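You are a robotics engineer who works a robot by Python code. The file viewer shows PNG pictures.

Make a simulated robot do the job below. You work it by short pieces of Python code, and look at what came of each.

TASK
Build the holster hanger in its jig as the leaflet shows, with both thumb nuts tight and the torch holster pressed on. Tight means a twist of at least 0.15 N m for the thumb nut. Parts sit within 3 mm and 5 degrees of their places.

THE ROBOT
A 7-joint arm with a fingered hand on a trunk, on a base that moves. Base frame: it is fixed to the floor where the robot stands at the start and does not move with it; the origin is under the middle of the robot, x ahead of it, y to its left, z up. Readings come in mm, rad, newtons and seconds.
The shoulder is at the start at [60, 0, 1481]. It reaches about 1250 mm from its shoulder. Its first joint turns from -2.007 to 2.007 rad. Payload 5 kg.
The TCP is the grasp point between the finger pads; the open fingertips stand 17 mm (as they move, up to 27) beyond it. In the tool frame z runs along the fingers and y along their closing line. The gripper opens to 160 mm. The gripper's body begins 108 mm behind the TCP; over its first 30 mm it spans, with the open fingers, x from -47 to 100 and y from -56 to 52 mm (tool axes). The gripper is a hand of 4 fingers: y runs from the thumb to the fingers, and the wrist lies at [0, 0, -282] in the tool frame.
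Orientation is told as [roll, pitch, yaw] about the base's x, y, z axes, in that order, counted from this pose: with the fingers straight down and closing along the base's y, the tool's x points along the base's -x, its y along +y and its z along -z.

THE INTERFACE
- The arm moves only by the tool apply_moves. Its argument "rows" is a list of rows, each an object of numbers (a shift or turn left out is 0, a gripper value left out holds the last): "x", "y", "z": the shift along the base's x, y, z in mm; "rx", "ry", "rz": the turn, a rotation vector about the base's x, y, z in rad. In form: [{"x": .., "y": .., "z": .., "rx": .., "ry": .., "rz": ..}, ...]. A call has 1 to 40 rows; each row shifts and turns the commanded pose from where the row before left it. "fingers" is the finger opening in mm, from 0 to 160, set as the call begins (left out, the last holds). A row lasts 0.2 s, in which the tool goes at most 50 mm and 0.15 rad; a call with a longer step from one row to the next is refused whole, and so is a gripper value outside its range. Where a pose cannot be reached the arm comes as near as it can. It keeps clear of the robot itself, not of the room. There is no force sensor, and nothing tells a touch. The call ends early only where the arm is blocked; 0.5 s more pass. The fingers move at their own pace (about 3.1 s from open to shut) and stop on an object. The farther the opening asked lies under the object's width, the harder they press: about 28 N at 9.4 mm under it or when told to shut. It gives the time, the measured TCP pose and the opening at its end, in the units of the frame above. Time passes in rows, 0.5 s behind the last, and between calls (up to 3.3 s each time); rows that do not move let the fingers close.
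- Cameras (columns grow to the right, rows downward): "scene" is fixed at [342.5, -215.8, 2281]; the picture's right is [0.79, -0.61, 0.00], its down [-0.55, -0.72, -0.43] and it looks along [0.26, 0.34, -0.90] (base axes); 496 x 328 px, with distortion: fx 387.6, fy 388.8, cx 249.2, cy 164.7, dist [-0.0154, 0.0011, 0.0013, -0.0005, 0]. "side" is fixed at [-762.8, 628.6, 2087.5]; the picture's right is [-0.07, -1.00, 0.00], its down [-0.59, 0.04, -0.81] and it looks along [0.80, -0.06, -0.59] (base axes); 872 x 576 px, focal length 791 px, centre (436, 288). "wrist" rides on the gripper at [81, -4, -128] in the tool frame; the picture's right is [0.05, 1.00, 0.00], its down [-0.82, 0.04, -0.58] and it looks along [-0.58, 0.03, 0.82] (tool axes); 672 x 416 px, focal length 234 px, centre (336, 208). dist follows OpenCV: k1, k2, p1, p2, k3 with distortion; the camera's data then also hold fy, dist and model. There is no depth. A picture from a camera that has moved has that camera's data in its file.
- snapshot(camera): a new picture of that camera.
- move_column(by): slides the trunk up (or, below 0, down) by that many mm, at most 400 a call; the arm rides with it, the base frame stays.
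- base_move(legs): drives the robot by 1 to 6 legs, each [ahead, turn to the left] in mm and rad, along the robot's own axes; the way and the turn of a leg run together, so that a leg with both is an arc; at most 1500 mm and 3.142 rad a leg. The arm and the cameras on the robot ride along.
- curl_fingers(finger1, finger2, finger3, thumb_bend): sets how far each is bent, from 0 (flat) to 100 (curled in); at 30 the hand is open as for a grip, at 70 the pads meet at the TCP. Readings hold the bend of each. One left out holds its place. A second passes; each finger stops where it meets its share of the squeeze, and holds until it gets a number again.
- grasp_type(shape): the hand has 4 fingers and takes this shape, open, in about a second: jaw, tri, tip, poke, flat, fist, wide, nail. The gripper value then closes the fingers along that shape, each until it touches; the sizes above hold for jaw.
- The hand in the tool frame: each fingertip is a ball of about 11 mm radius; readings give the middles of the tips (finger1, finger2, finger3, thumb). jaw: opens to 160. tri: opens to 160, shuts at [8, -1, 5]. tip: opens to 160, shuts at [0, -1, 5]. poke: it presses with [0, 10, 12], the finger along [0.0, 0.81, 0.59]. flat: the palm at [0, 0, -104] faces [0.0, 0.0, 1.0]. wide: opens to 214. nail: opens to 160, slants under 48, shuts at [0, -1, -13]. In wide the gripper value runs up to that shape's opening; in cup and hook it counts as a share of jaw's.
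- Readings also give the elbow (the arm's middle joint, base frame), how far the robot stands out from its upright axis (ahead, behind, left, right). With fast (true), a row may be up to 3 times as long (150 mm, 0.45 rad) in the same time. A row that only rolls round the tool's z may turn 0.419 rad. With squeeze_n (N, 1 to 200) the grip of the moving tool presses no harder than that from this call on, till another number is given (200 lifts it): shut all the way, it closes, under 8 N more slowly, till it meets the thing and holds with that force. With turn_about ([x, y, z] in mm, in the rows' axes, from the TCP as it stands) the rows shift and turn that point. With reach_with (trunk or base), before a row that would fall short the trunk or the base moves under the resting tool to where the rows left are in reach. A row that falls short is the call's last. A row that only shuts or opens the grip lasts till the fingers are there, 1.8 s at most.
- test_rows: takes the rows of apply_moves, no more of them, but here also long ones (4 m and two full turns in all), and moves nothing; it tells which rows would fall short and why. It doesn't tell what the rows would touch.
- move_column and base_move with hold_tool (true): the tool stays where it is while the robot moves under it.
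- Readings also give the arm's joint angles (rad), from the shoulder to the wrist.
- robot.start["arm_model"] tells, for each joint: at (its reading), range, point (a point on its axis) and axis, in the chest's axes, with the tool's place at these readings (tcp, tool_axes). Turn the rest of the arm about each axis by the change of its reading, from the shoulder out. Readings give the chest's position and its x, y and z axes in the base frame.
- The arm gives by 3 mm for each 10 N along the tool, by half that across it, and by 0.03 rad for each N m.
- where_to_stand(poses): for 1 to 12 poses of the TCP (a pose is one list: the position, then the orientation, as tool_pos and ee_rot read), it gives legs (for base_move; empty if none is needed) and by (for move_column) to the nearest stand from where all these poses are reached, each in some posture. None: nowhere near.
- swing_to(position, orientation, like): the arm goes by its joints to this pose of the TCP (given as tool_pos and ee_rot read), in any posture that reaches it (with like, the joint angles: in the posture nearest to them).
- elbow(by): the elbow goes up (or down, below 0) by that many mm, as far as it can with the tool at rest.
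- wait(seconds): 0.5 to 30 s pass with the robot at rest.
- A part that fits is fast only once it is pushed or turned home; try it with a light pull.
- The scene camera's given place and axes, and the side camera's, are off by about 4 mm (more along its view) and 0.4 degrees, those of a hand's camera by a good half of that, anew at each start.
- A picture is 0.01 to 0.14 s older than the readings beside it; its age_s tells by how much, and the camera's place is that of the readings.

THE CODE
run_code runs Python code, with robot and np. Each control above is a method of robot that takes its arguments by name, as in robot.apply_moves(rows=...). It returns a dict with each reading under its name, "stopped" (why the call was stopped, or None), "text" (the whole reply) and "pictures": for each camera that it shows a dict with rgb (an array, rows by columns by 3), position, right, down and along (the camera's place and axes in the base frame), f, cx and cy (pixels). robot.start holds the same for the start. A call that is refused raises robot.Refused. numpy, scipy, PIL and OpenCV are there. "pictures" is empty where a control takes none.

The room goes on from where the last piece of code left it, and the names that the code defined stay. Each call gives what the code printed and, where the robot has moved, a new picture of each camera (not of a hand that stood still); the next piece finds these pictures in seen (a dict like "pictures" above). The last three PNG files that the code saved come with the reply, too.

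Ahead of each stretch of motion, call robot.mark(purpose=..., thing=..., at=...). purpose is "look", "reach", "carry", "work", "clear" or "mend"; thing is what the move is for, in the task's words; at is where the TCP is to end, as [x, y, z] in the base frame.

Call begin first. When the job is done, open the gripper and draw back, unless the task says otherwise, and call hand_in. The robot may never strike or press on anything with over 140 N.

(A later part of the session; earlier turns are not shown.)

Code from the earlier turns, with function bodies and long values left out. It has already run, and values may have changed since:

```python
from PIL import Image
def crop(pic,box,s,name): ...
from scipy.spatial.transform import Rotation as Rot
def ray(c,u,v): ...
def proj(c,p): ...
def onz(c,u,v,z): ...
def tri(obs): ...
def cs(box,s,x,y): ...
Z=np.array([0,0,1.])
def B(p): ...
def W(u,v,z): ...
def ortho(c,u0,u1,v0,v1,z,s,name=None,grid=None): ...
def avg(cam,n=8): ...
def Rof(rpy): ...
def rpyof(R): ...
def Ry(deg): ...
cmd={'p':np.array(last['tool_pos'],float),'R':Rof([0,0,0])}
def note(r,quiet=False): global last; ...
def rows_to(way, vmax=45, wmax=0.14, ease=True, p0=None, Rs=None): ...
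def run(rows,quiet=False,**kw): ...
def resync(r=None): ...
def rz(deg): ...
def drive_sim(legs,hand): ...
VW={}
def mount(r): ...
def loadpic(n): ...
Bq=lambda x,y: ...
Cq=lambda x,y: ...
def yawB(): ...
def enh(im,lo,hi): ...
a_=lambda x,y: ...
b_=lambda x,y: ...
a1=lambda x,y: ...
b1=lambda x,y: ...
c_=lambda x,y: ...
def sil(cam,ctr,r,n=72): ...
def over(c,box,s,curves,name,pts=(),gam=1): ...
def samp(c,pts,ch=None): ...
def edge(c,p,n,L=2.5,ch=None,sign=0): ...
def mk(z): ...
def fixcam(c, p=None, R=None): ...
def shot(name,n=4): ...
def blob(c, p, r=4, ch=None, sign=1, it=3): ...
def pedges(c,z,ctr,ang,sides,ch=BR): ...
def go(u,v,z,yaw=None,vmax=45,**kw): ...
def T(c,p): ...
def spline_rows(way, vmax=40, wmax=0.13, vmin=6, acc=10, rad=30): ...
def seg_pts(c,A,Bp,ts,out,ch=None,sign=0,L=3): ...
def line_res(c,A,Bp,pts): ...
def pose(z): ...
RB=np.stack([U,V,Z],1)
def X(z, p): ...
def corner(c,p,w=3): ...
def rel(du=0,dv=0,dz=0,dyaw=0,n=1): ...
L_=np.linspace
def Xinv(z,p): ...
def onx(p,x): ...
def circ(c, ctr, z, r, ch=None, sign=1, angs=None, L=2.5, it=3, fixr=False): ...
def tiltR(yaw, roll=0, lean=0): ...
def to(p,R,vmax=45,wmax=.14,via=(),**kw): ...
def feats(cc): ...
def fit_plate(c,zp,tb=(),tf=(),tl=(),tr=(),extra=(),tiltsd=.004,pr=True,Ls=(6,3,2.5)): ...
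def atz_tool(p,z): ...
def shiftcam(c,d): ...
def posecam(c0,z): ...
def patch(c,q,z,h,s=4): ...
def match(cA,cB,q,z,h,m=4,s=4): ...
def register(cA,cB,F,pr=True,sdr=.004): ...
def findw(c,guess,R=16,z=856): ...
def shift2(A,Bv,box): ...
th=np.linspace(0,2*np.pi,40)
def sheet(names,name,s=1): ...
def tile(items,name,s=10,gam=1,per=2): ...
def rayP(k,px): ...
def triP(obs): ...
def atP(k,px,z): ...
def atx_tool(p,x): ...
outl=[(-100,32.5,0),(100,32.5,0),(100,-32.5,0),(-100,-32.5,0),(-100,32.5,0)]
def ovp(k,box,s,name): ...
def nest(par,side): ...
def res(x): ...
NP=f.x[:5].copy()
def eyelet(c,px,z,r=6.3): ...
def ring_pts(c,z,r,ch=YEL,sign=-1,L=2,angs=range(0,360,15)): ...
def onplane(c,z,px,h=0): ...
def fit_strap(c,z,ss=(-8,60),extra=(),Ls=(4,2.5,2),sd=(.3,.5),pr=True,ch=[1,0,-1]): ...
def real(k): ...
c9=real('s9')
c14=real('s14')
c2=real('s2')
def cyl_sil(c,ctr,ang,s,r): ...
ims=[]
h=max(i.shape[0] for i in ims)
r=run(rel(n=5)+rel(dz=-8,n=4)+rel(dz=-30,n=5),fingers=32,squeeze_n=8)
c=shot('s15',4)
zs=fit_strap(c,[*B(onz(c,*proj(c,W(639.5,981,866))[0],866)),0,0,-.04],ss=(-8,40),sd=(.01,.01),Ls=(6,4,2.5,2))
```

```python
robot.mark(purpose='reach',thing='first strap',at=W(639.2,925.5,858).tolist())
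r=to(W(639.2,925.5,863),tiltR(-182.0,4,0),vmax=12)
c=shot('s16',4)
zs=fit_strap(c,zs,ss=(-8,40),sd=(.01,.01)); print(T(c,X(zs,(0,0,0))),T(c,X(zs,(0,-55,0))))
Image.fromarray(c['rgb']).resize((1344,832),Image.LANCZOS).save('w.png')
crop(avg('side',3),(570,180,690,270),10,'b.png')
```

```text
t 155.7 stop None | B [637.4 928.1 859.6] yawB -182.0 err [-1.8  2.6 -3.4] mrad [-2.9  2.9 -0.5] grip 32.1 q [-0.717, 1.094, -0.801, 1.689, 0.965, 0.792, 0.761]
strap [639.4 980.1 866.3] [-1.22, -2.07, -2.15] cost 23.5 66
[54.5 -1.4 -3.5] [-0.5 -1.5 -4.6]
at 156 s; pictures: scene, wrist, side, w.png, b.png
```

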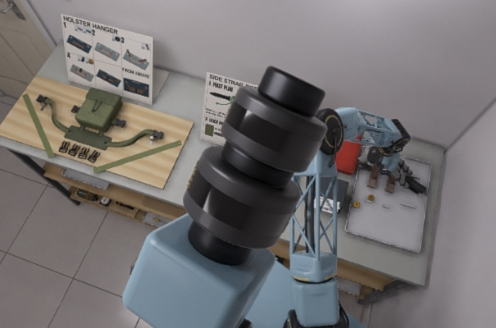

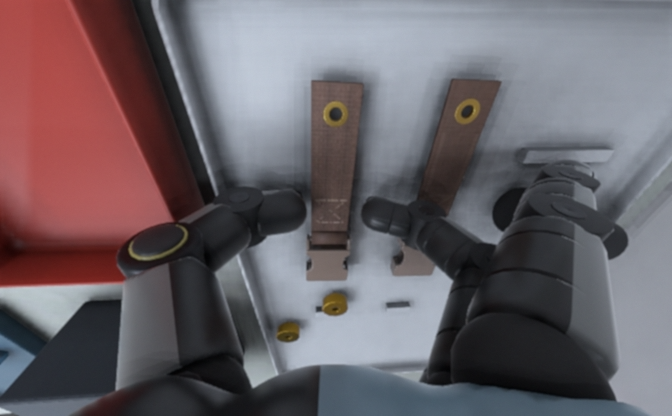

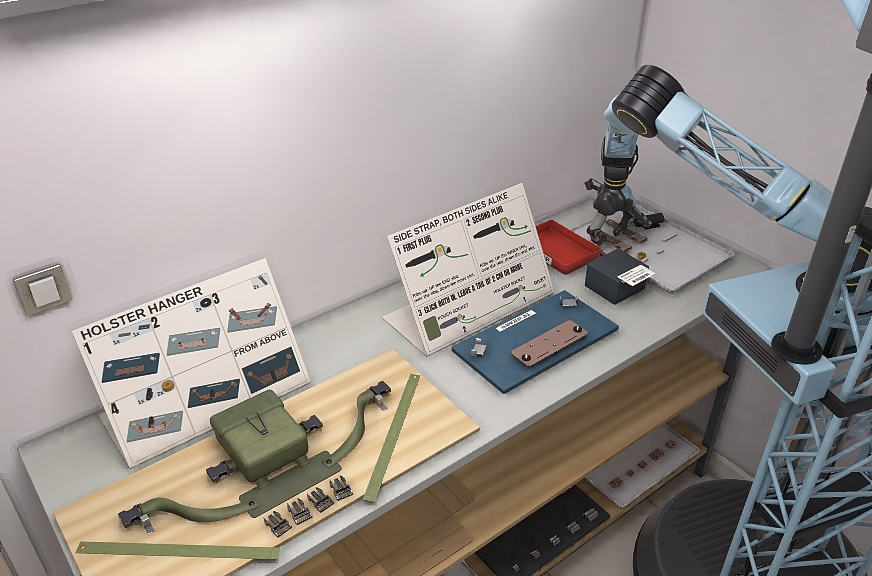

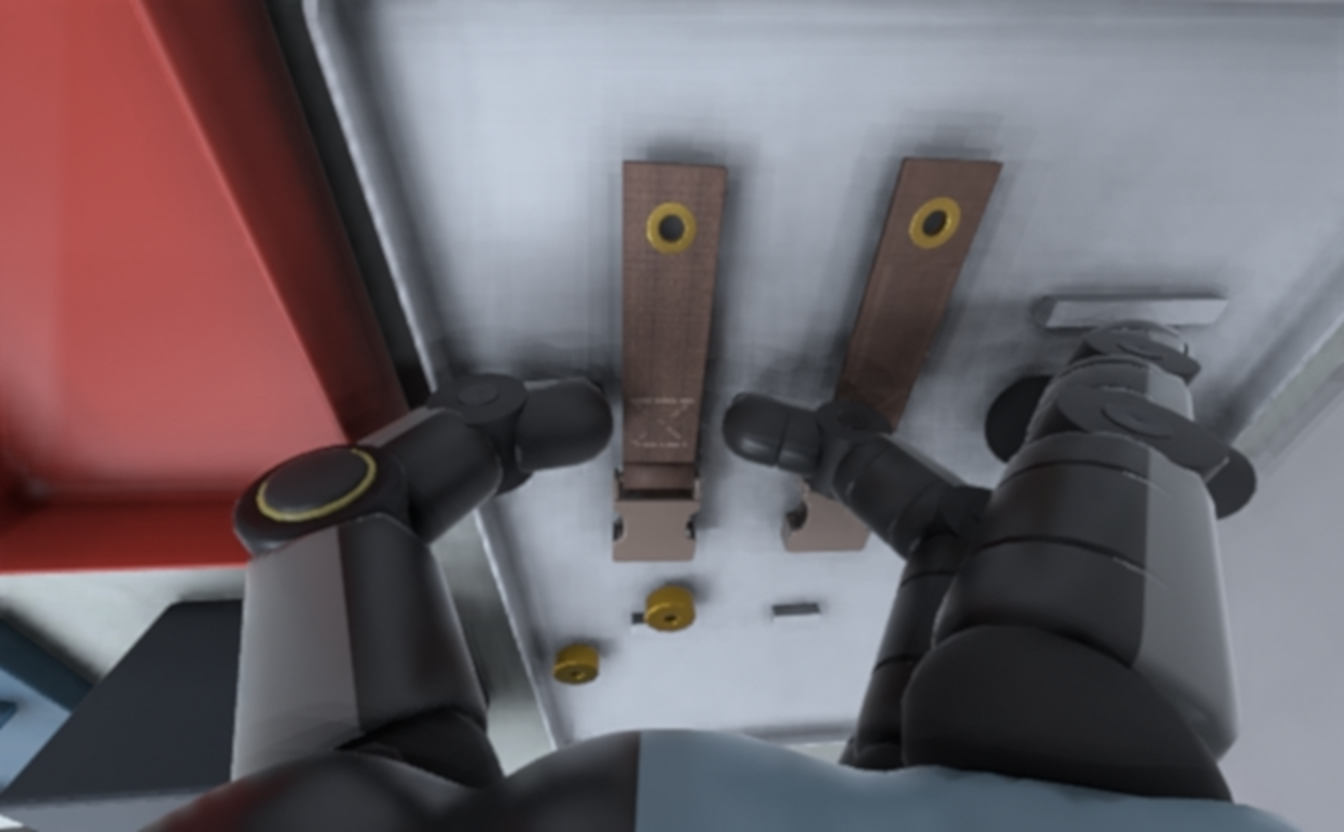

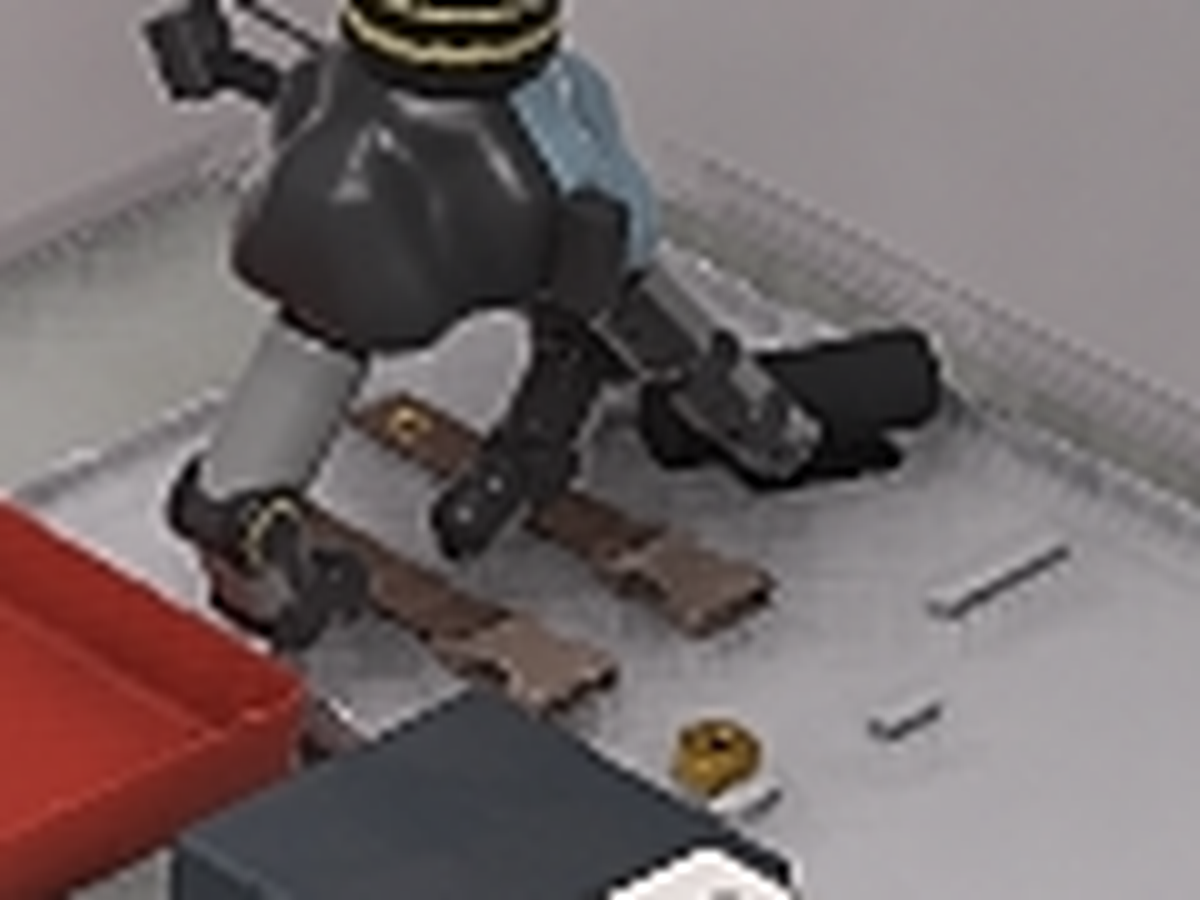

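```python
r=run(rel(dz=-3.6,n=2))
r=run(rel(n=1),fingers=18,squeeze_n=8); print(r['bend'],r['fingertips'])
c=shot('s17',4)
zs=fit_strap(c,zs,ss=(-8,40),sd=(.03,.03)); print(T(c,X(zs,(0,0,0))),T(c,X(zs,(0,-55,0))))
tile([('s16',(270,160,400,260)),('s17',(270,160,400,260))],'a.png',7,gam=.6)
crop(avg('side',3),(570,180,690,270),10,'b.png')
```

```text
t 156.4 stop None | B [639.  926.5 858.2] yawB -182.0 err [-0.2  1.  -1.2] mrad [-2.9  2.9 -0.5] grip 32.1 q [-0.714, 1.098, -0.798, 1.688, 0.967, 0.789, 0.761]
t 157.7 stop None | B [639.  926.6 858.6] yawB -182.0 err [-0.2  1.1 -0.8] mrad [-2.9  2.9 -0.5] grip 18.6 q [-0.716, 1.098, -0.798, 1.689, 0.967, 0.789, 0.761]
[7.0, 71.0, 7.0, 56.0] [[30.5, 116.9, -8.2], [0.1, 19.0, -11.7], [-30.2, 117.0, -8.6], [0.1, -23.2, -13.8]]
strap [641.  979.5 864.8] [-1.62, -3.14, -2.57] cost 21.6 66
[54.   0.3 -5.5] [-1.  -0.3 -6.9]
at 158 s; pictures: scene, wrist, side, a.png, b.png
```

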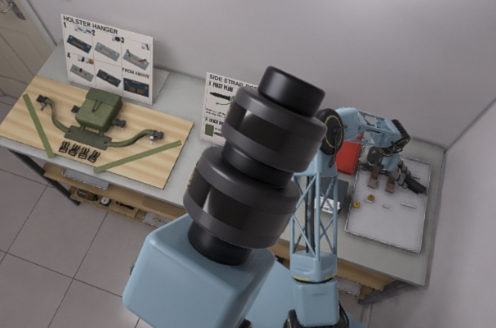

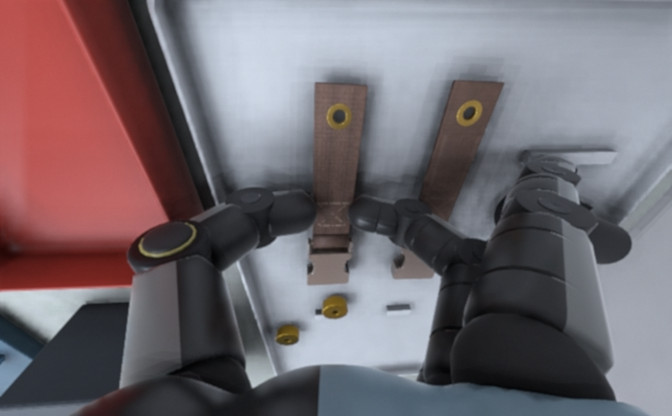

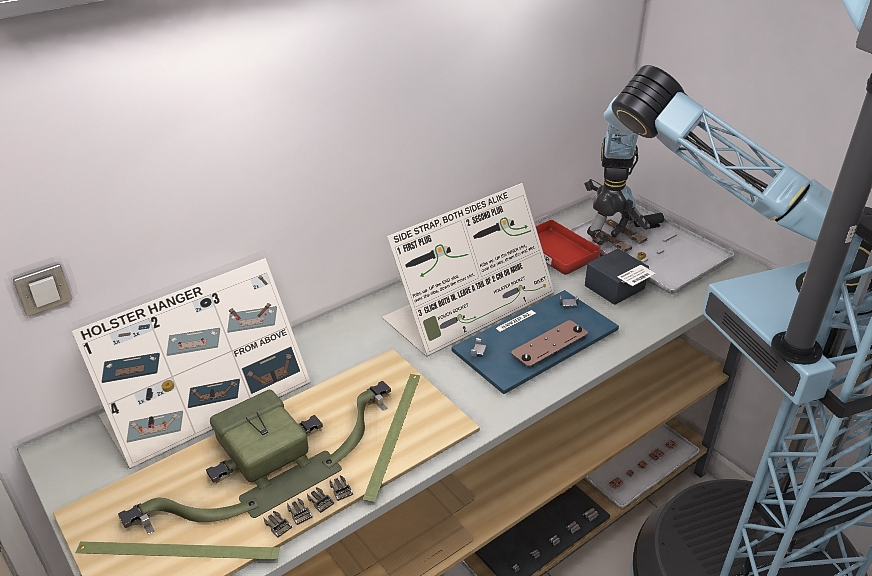

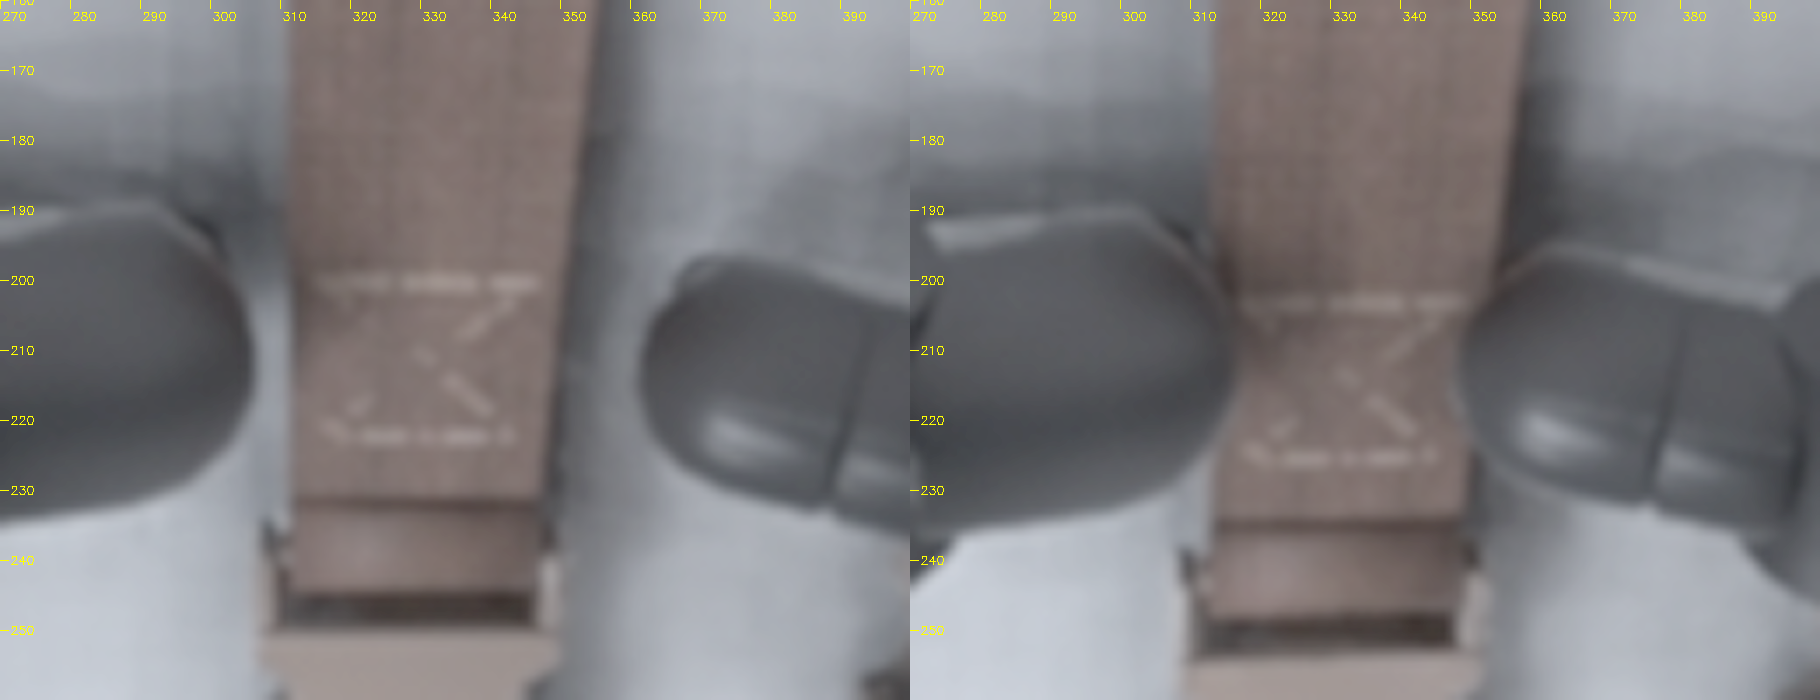

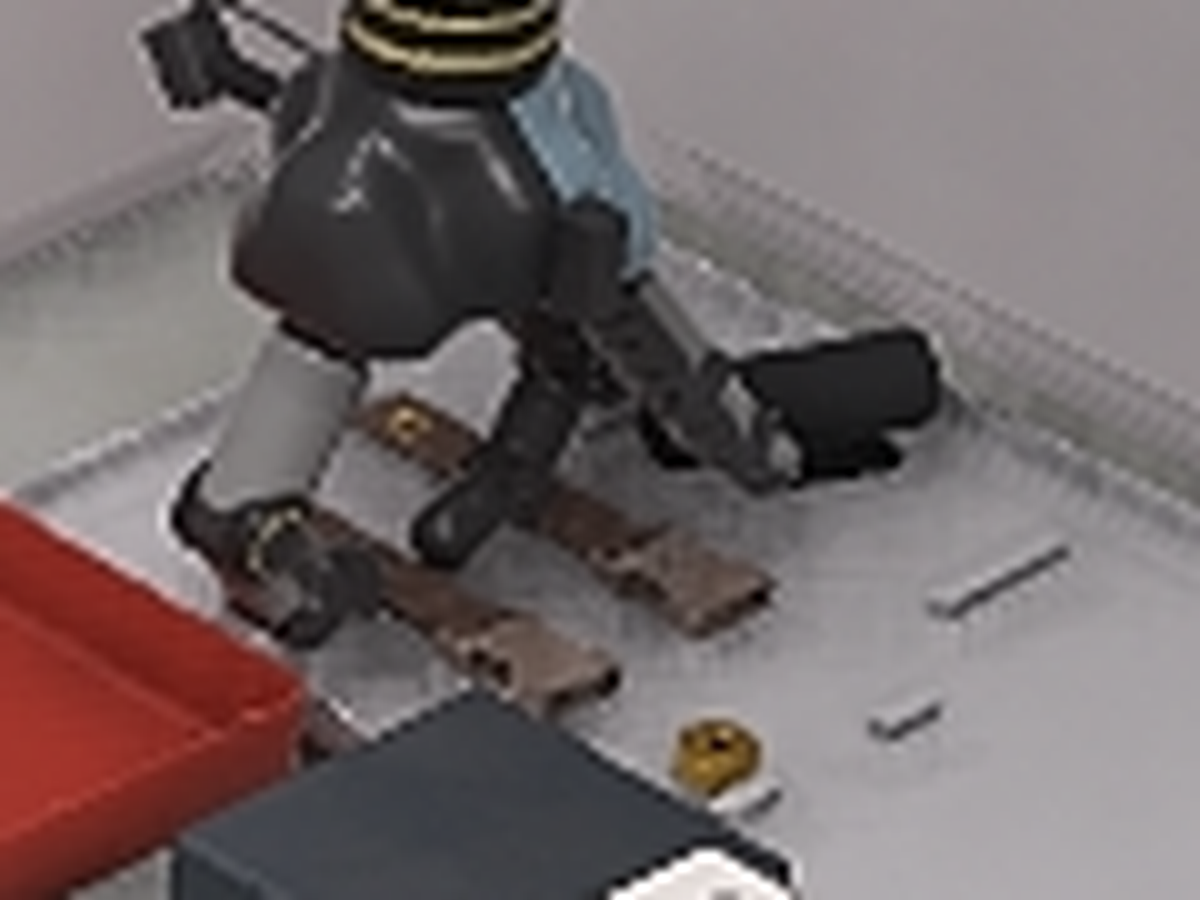

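```python
robot.mark(purpose='carry',thing='first strap',at=W(43,724,881).tolist())
rows=sum([rel(dz=d) for d in (.2,.3,.8,1.7,3,5,7,7)],[])
r=run(rows,fingers=6); print(r['bend'],r['fingertips'])
c=shot('s18',4)
tile([('s17',(270,70,400,300)),('s18',(270,70,400,300))],'a.png',5,gam=.6)
crop(avg('side',3),(570,180,690,270),10,'b.png')
```

```text
t 160.0 stop None | B [637.9 926.3 883.2] yawB -182.0 err [-1.3  0.8 -1.2] mrad [-2.9  2.9 -0.5] grip 15.6 q [-0.735, 1.07, -0.833, 1.698, 0.951, 0.82, 0.768]
[13.0, 72.0, 17.0, 56.0] [[29.8, 110.2, -3.2], [-0.2, 17.0, -12.4], [-29.5, 106.8, -1.5], [0.1, -21.8, -13.8]]
at 160 s; pictures: scene, wrist, side, a.png, b.png
```

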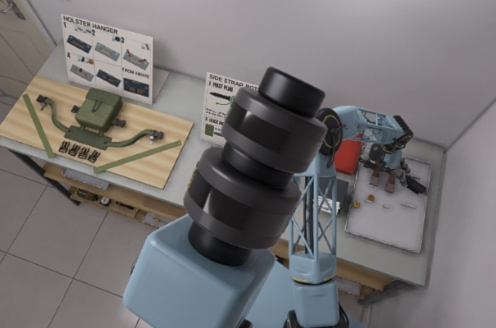

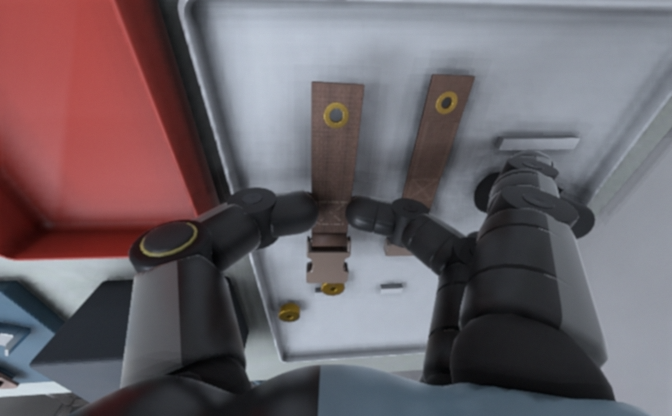

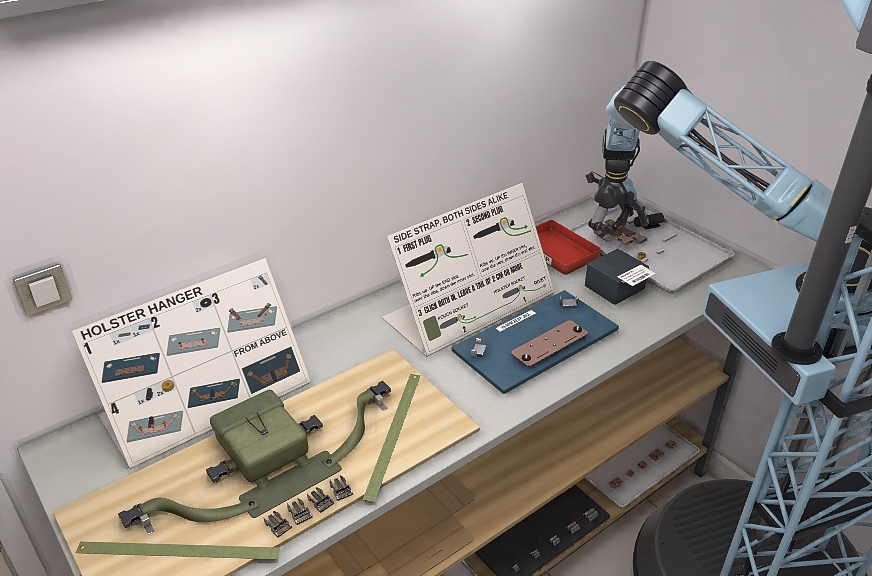

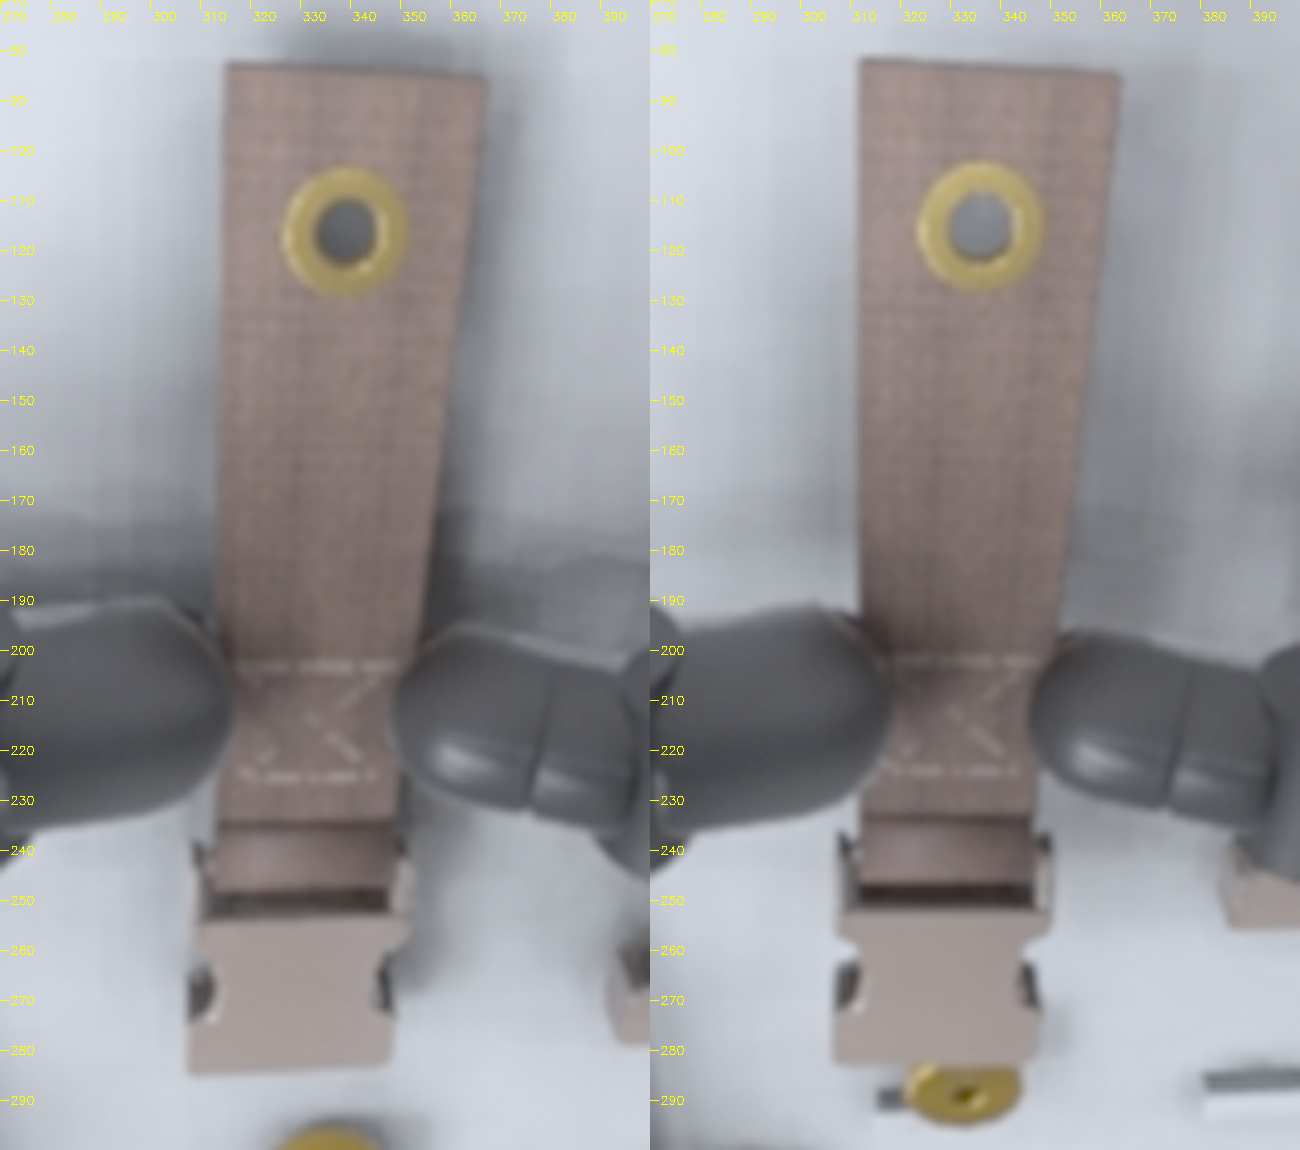

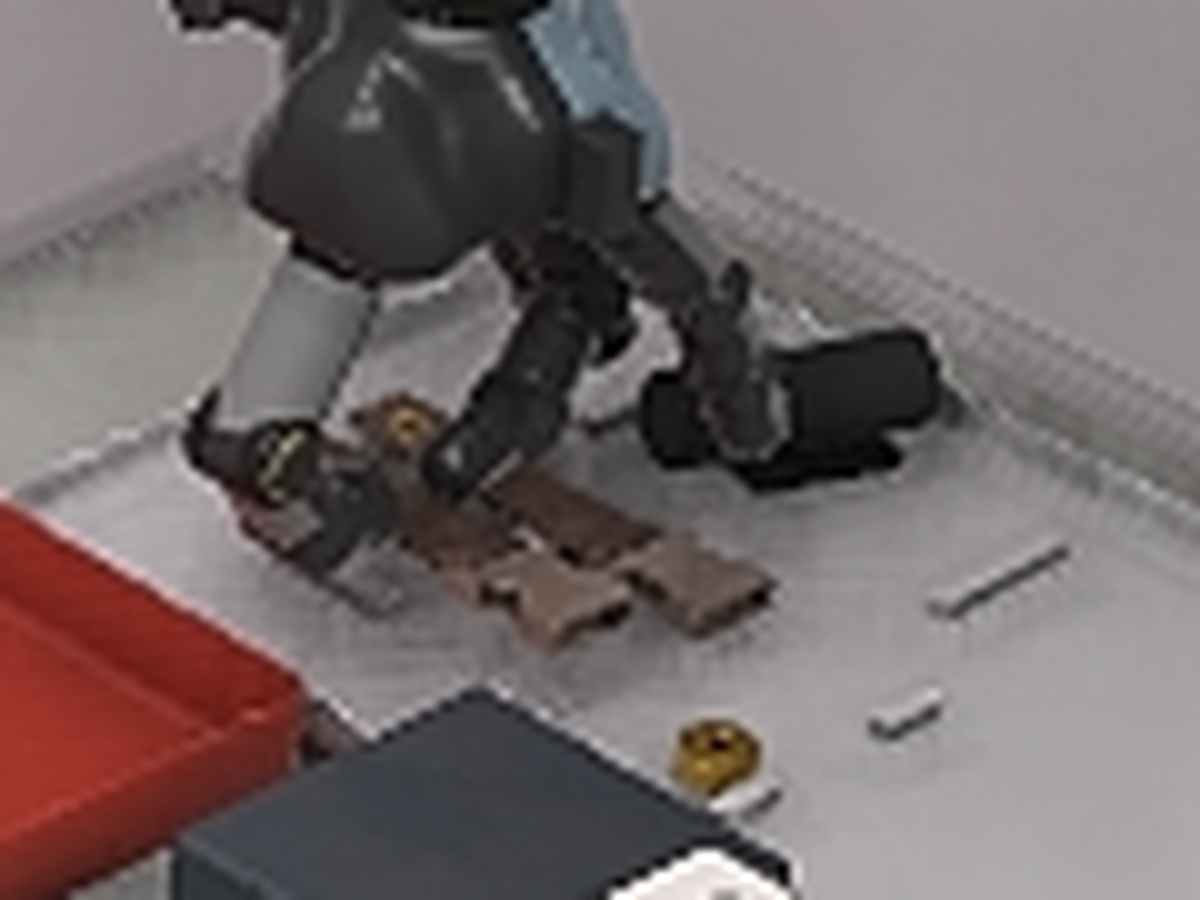

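```python
c16=fixcam(VW['s16']); z16=fit_strap(c16,[639.4,980.1,866.3,0,0,-.037],ss=(-8,40),sd=(.002,.002))
def bcorners(c,z,h=5.5,w=15.6,s=123.5):
    # the buckle's far top edge and its two sides
    E=seg_pts(c,X(z,(-12,-s,h)),X(z,(12,-s,h)),L_(0,1,12),X(z,(0,-1,0))-X(z,(0,0,0)),ch=[1,0,-1],sign=-1,L=3)
    return E
E=bcorners(c16,z16); print(onplane(c16,z16,E,5.5)[:,:2].round(2).tolist())
zs=fit_strap(c,[*B(onz(c,336,115.3,890)),0,-.07,-.04],ss=(-8,40),sd=(.1,.1),extra=[((-15.6,-123.5,5.5),(306.6,282.8)),((15.6,-123.5,5.5),(347.6,283.0))])
print('s16 corners',onplane(c16,z16,[(306.3,280.5),(347.3,279.6)],5.5))
def inhand(c,z):
    o=T(c,X(z,(0,0,0))); Rs=np.stack([T(c,X(z,e))-o for e in np.eye(3)],1); return o,Rs
o,Rs=inhand(c,zs); print(o,Rs.round(3).tolist())
```

```text
strap [639.4 980.2 866.9] [-0.03, -0.03, -2.05] cost 28.3 66
[[-12.0, -123.01], [-9.83, -122.99], [-7.65, -123.08], [-5.46, -123.26], [-3.28, -123.29], [-1.1, -123.25], [1.08, -123.19], [3.26, -123.25], [5.44, -123.35], [7.63, -123.38], [9.82, -123.48], [11.99, -123.39]]
strap [639.6 979.8 888.9] [-0.4, -2.23, -2.13] cost 15.8 70
s16 corners [[ -16.5 -122.4    5.5]
 [  15.5 -122.3    5.5]]
[54.2 -1.2 -4.7] [[-0.003, 1.0, 0.006], [1.0, 0.002, 0.029], [0.029, 0.006, -1.0]]
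at 160 s; pictures: none, as the robot has not moved
```

```python
def hand_for(zt,o,Rs):
    # hand pose that puts the held thing's frame at zt
    Rw=RB@Rot.from_euler('xyz',zt[3:6]).as_matrix(); u_,s_,v_=np.linalg.svd(Rs); R=Rw@(u_@v_).T
    return W(*zt[:3])-R@o,R
def strap_goal(zp,side,h):
    p=B(X(zp,(side*84.7,-7.6,h))); return np.array([*p,0,0,zp[5]+np.pi-side*np.radians(34.8)])
zpl=np.array([158.5,687,879.5,0,0,np.radians(-.5)])
P,R=hand_for(strap_goal(zpl,-1,30),o,Rs); print(B(P))
def carry(way,R,dyaw,vmax=34,wmax=.147):
    # spline with a turn about the vertical, and the small remaining tilt spread over the second half
    rows=spline_rows(way,vmax=vmax,wmax=wmax)
    Rc=cmd['R'].copy()
    for x in rows: Rc=Rot.from_rotvec([0,0,x.get('rz',0)]).as_matrix()@Rc
    wl=Rot.from_matrix(Rc.T@R).as_rotvec(); n=len(rows); Rc=cmd['R'].copy(); k=np.arange(n); wt=np.sin(np.pi*(k+.5)/n)**2; wt/=wt.sum()
    for x,w_ in zip(rows,wt):
        Rn=Rot.from_rotvec([0,0,x.get('rz',0)]).as_matrix()@Rc@Rot.from_rotvec(wl*w_).as_matrix()
        x['rx'],x['ry'],x['rz']=map(float,Rot.from_matrix(Rn@Rc.T).as_rotvec()); Rc=Rn
    return rows
rows=carry([(W(632,918,950),2),(W(560,850,990),48),(W(420,775,998),108),(W(220,730,975),172),(P+W(15,0,28),210),(P,216.2)],R,216.2)
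print(len(rows),max(np.linalg.norm([x['rx'],x['ry'],x['rz']]) for x in rows))
print(robot.test_rows(rows=rows)['text'])
```

```text
[ 42.  724.1 904.5]
31 0.14512269579339657
every row is in reach
fingertips at the last pose, as now bent (base frame): [[511.0, 383.0, 909.0], [609.0, 377.0, 915.0], [536.0, 438.0, 908.0], [645.0, 362.0, 916.0]]
at 160 s; pictures: scene, wrist, side
```

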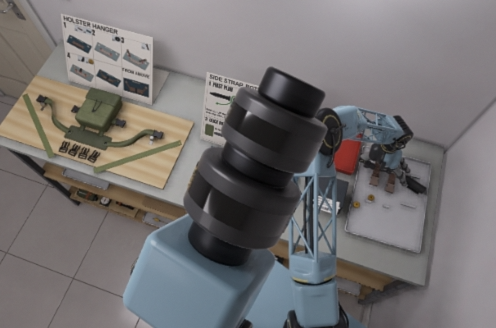

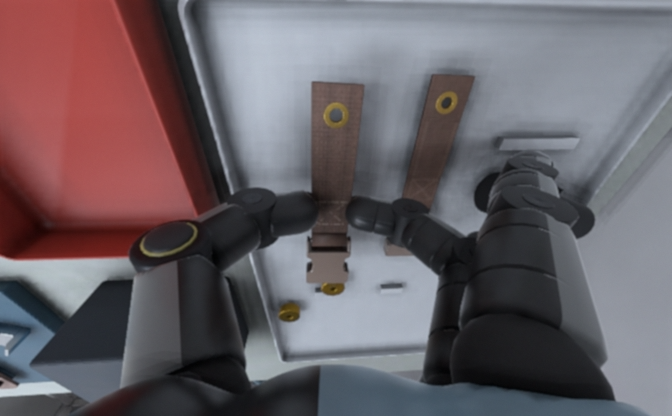

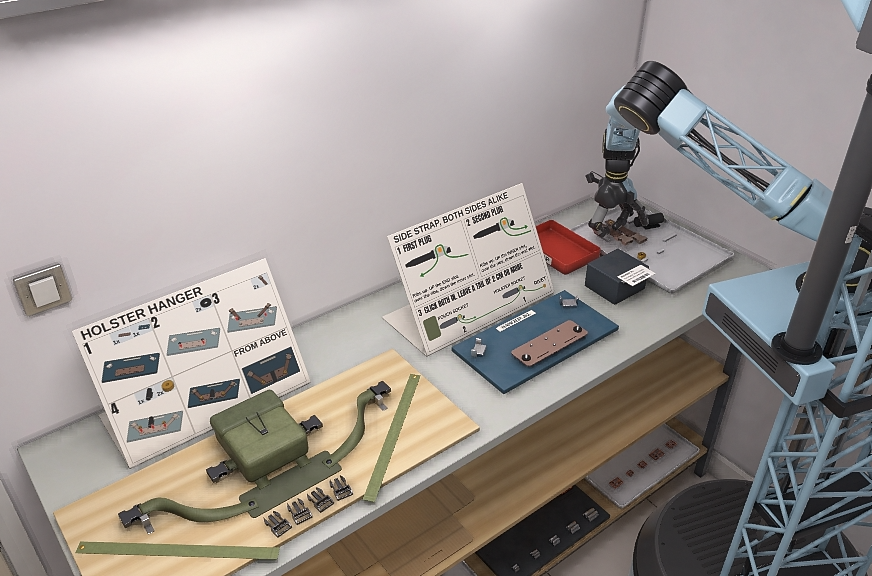

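```python
robot.mark(purpose='carry',thing='first strap',at=(P-25*Z).tolist())
r=run(rows); print(r['bend'],r['fingertips'])
c=shot('s19',5)
Image.fromarray(c['rgb']).resize((1344,832),Image.LANCZOS).save('w.png')
crop(avg('side',3),(440,290,580,400),9,'b.png')
```

```text
t 166.6 stop None | B [ 41.3 725.3 901.8] yawB 34.2 err [-0.7  1.2 -2.7] mrad [-5.2  5.5 -4.4] grip 16.0 q [-1.068, 0.803, 0.01, 1.761, 0.051, 0.579, -1.457]
[10.0, 72.0, 17.0, 56.0] [[29.4, 114.1, -6.2], [-0.1, 17.1, -13.2], [-29.5, 106.8, -1.5], [0.1, -21.8, -13.8]]
at 167 s; pictures: scene, wrist, side, w.png, b.png
```

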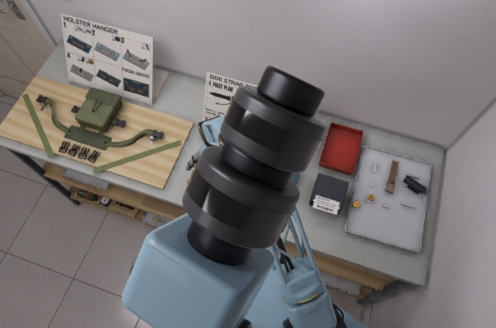

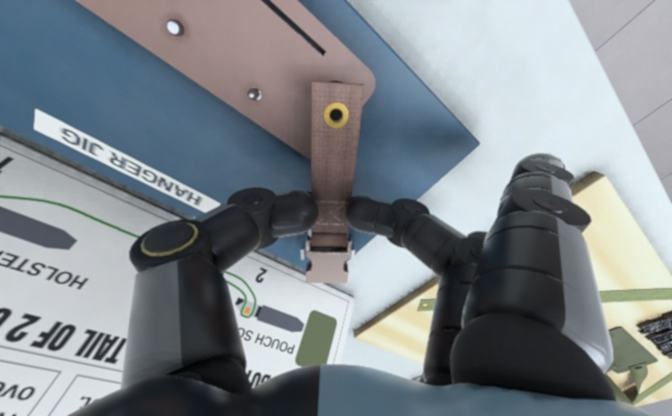

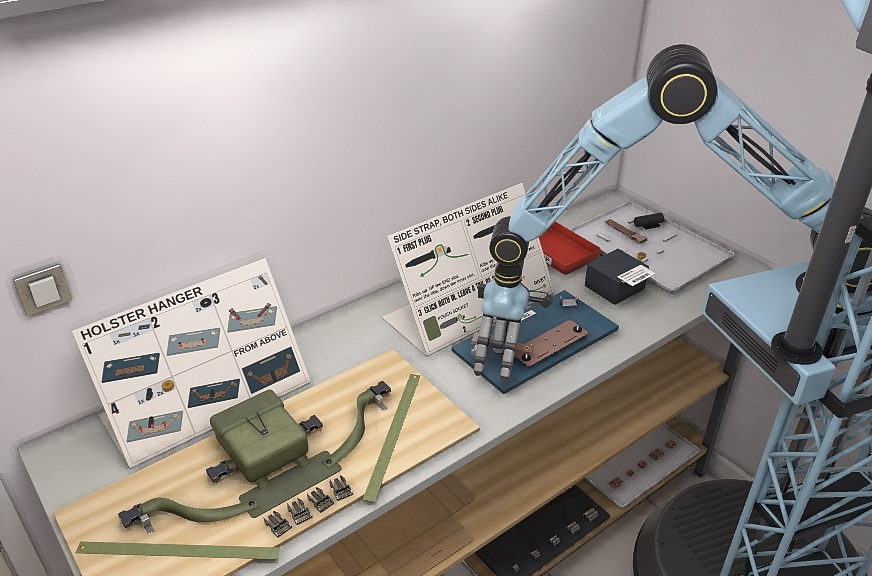

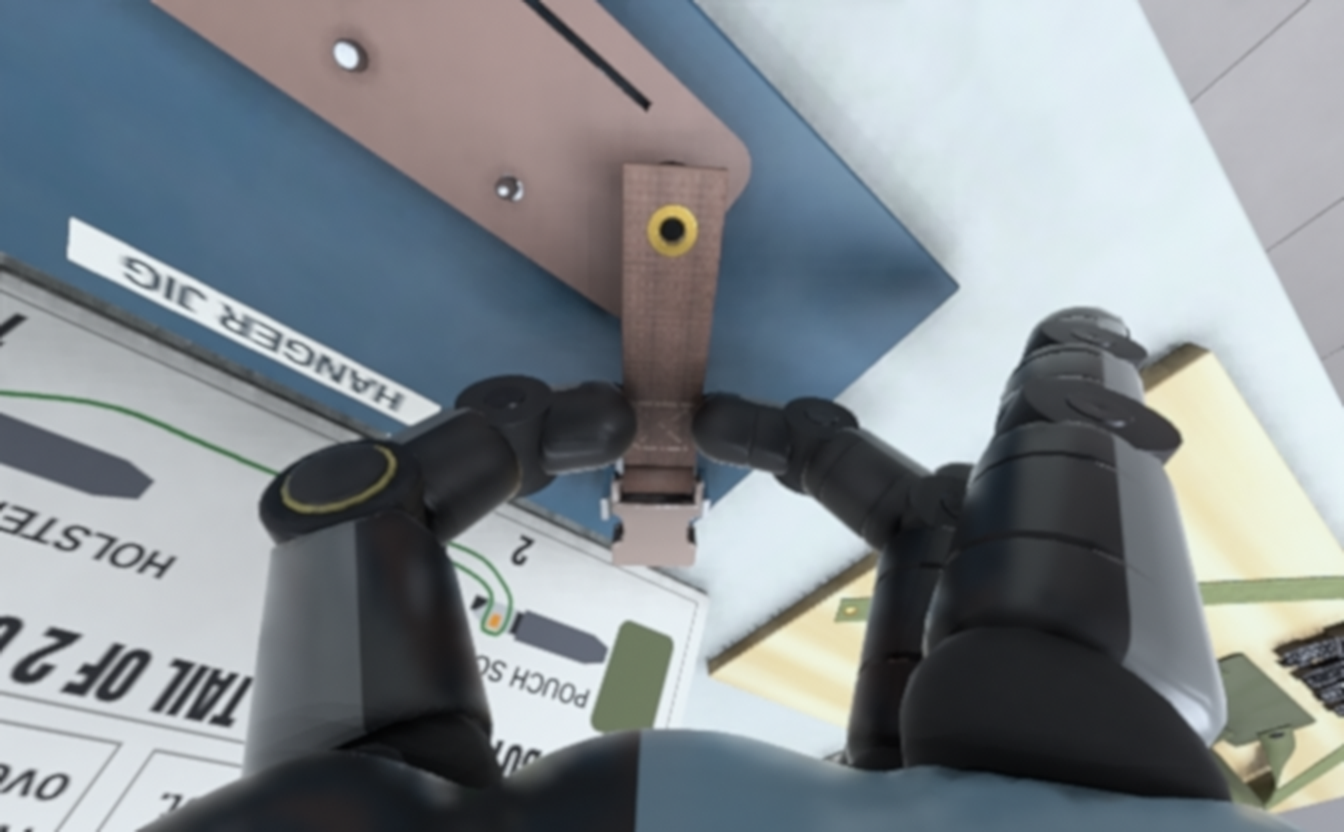

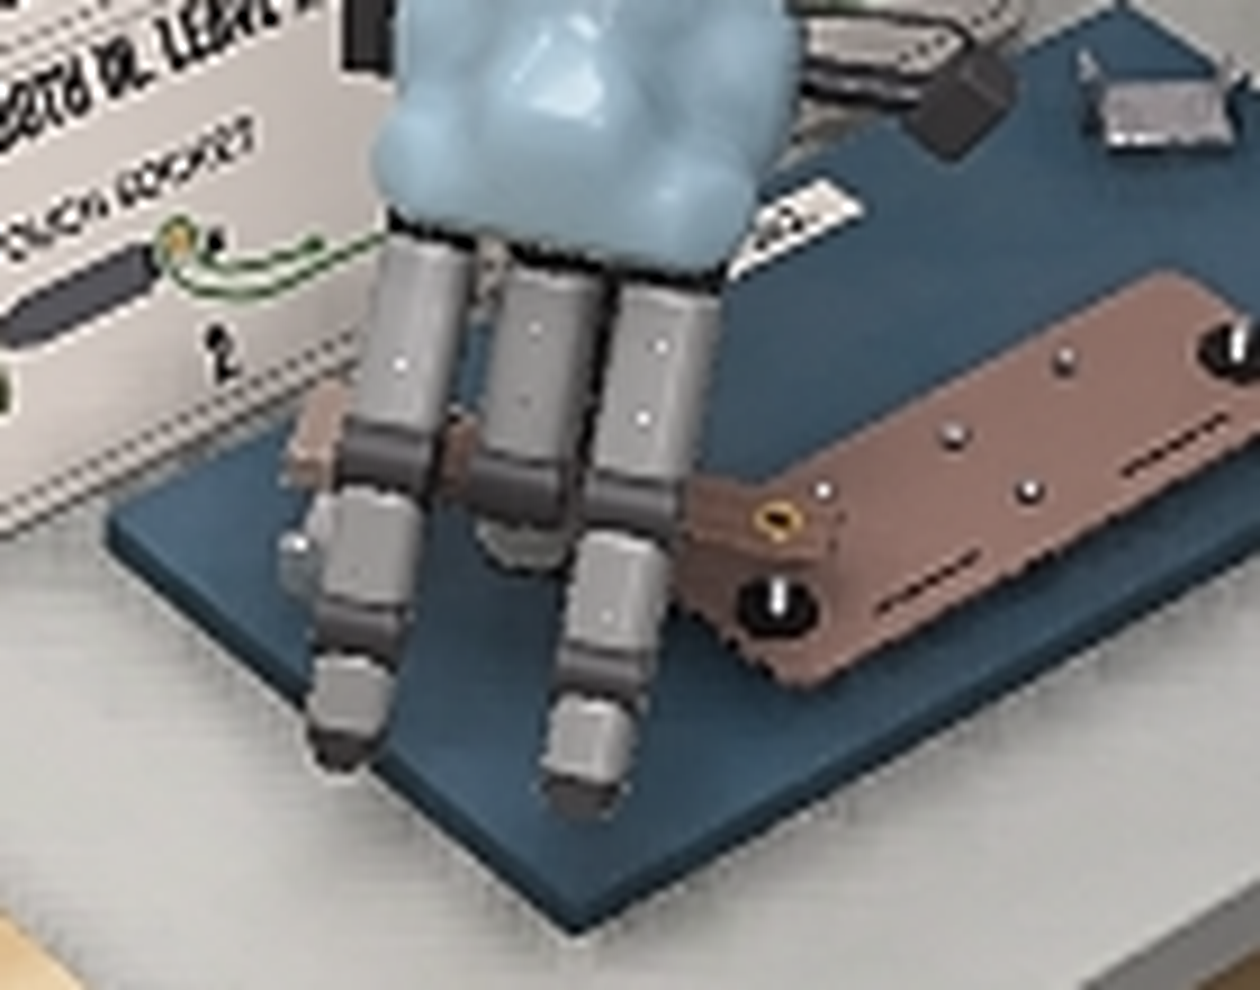

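```python
pp=blob(c,(174,27.5),6,None,1)[0]; print(pp)
zq=fit_plate(c,zpl,tb=L_(.03,.6,20),tf=L_(.02,.2,10),tl=L_(0,.12,4),extra=[((0,13.8,4.6),pp),((-45,18,0),(255,94))])
zs=fit_strap(c,strap_goal(zpl,-1,30),ss=(20,40),sd=(.03,.03),extra=[((-15.6,-123.5,5.5),(306.6,282.8)),((15.6,-123.5,5.5),(347.6,283.0))])
print(inhand(c,zs)[0])
print('eyelet in plate frame',Xinv(zq,X(zs,(0,0,0))),'with old in-hand',Xinv(zq,c['P']+c['Rm']@o),'angle',np.degrees(zs[5]-zq[5])-180)
cur=[proj(c,X(zq,np.c_[-84.7+9.5*np.cos(th),-7.6+9.5*np.sin(th),0*th+1.6])),proj(c,X(zq,np.c_[-84.7+2.5*np.cos(th),-7.6+2.5*np.sin(th),0*th+12])),proj(c,X(zq,outl))]
cur.append(proj(c,X(zq,nest(NP,-1)[[0,1,2,3,0]])))
over(c,(230,40,400,170),8,cur,'a.png'); over(c,(280,210,380,300),10,cur,'b.png')
```

```text
[173.2  27.7]
plate [158.9 686.3 879.3] [0.24, 0.73, -0.03] cost 13.2 40
strap [ 73.9 679.7 911.2] [0.64, 0.18, 214.07] cost 30.7 70
[54.7 -1.2 -6.3]
eyelet in plate frame [-85.3  -6.4  30.9] with old in-hand [-85.6  -6.1  29.2] angle 34.094548090485404
at 167 s; pictures: a.png, b.png
```

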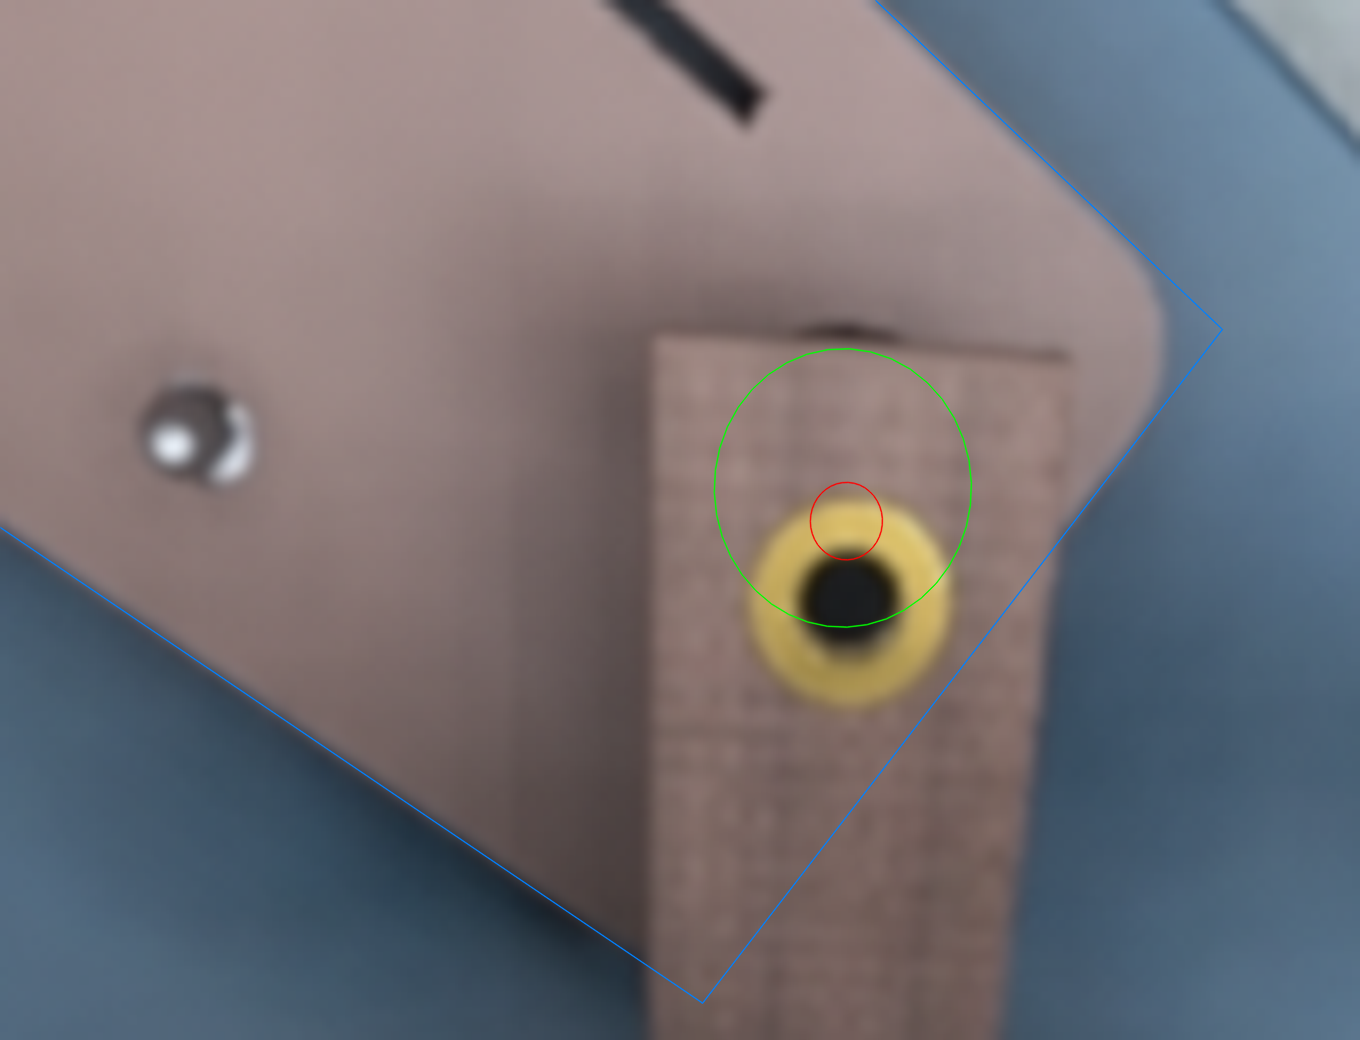

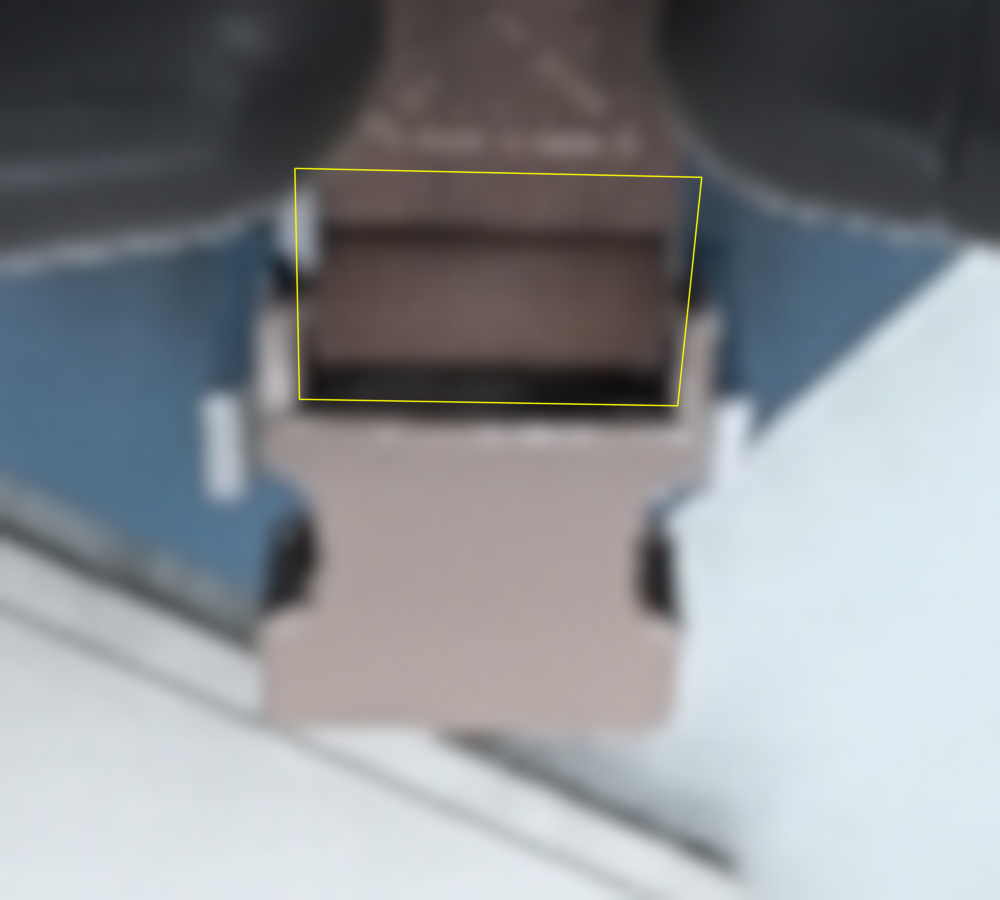

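```python
for zz in (8,12): print(atz_tool((302.3,254.5),zz),atz_tool((353.3,254.5),zz))
print(T(c,X(zs,(0,-116,0))))
oo,Rs2=inhand(c,zs); oo=(oo+o)/2
zt=strap_goal(zq,-1,17); zt[5]=zs[5]+np.radians(.45)
# turn about the eyelet, keep the tilt
Rn=Rot.from_rotvec([0,0,np.radians(.45)]).as_matrix()@cmd['R']
d=W(*zt[:3])-(c['P']+c['Rm']@oo); Pn=cmd['p']+d+(cmd['R']-Rn)@oo
print(B(Pn)-B(cmd['p']))
r=to(Pn,Rn,vmax=6)
c=shot('s20',5)
tile([('s20',(300,70,375,150)),('s20',(290,220,370,300))],'a.png',11,gam=.7)
crop(avg('side',3),(495,330,555,375),18,'b.png')
```

```text
[-58.8 -22.7   8. ] [-56.4  18.9   8. ]
[-63.  -23.3  12. ] [-60.6  19.6  12. ]
[-61.3  -1.7  -5.8]
[  0.3  -1.5 -13.1]
t 167.9 stop None | B [ 41.3 723.7 889.1] yawB 34.7 err [-1.   1.1 -2.4] mrad [-4.7  4.7 -3.2] grip 16.0 q [-1.068, 0.822, 0.016, 1.763, 0.045, 0.559, -1.459]
at 168 s; pictures: scene, wrist, side, a.png, b.png
```

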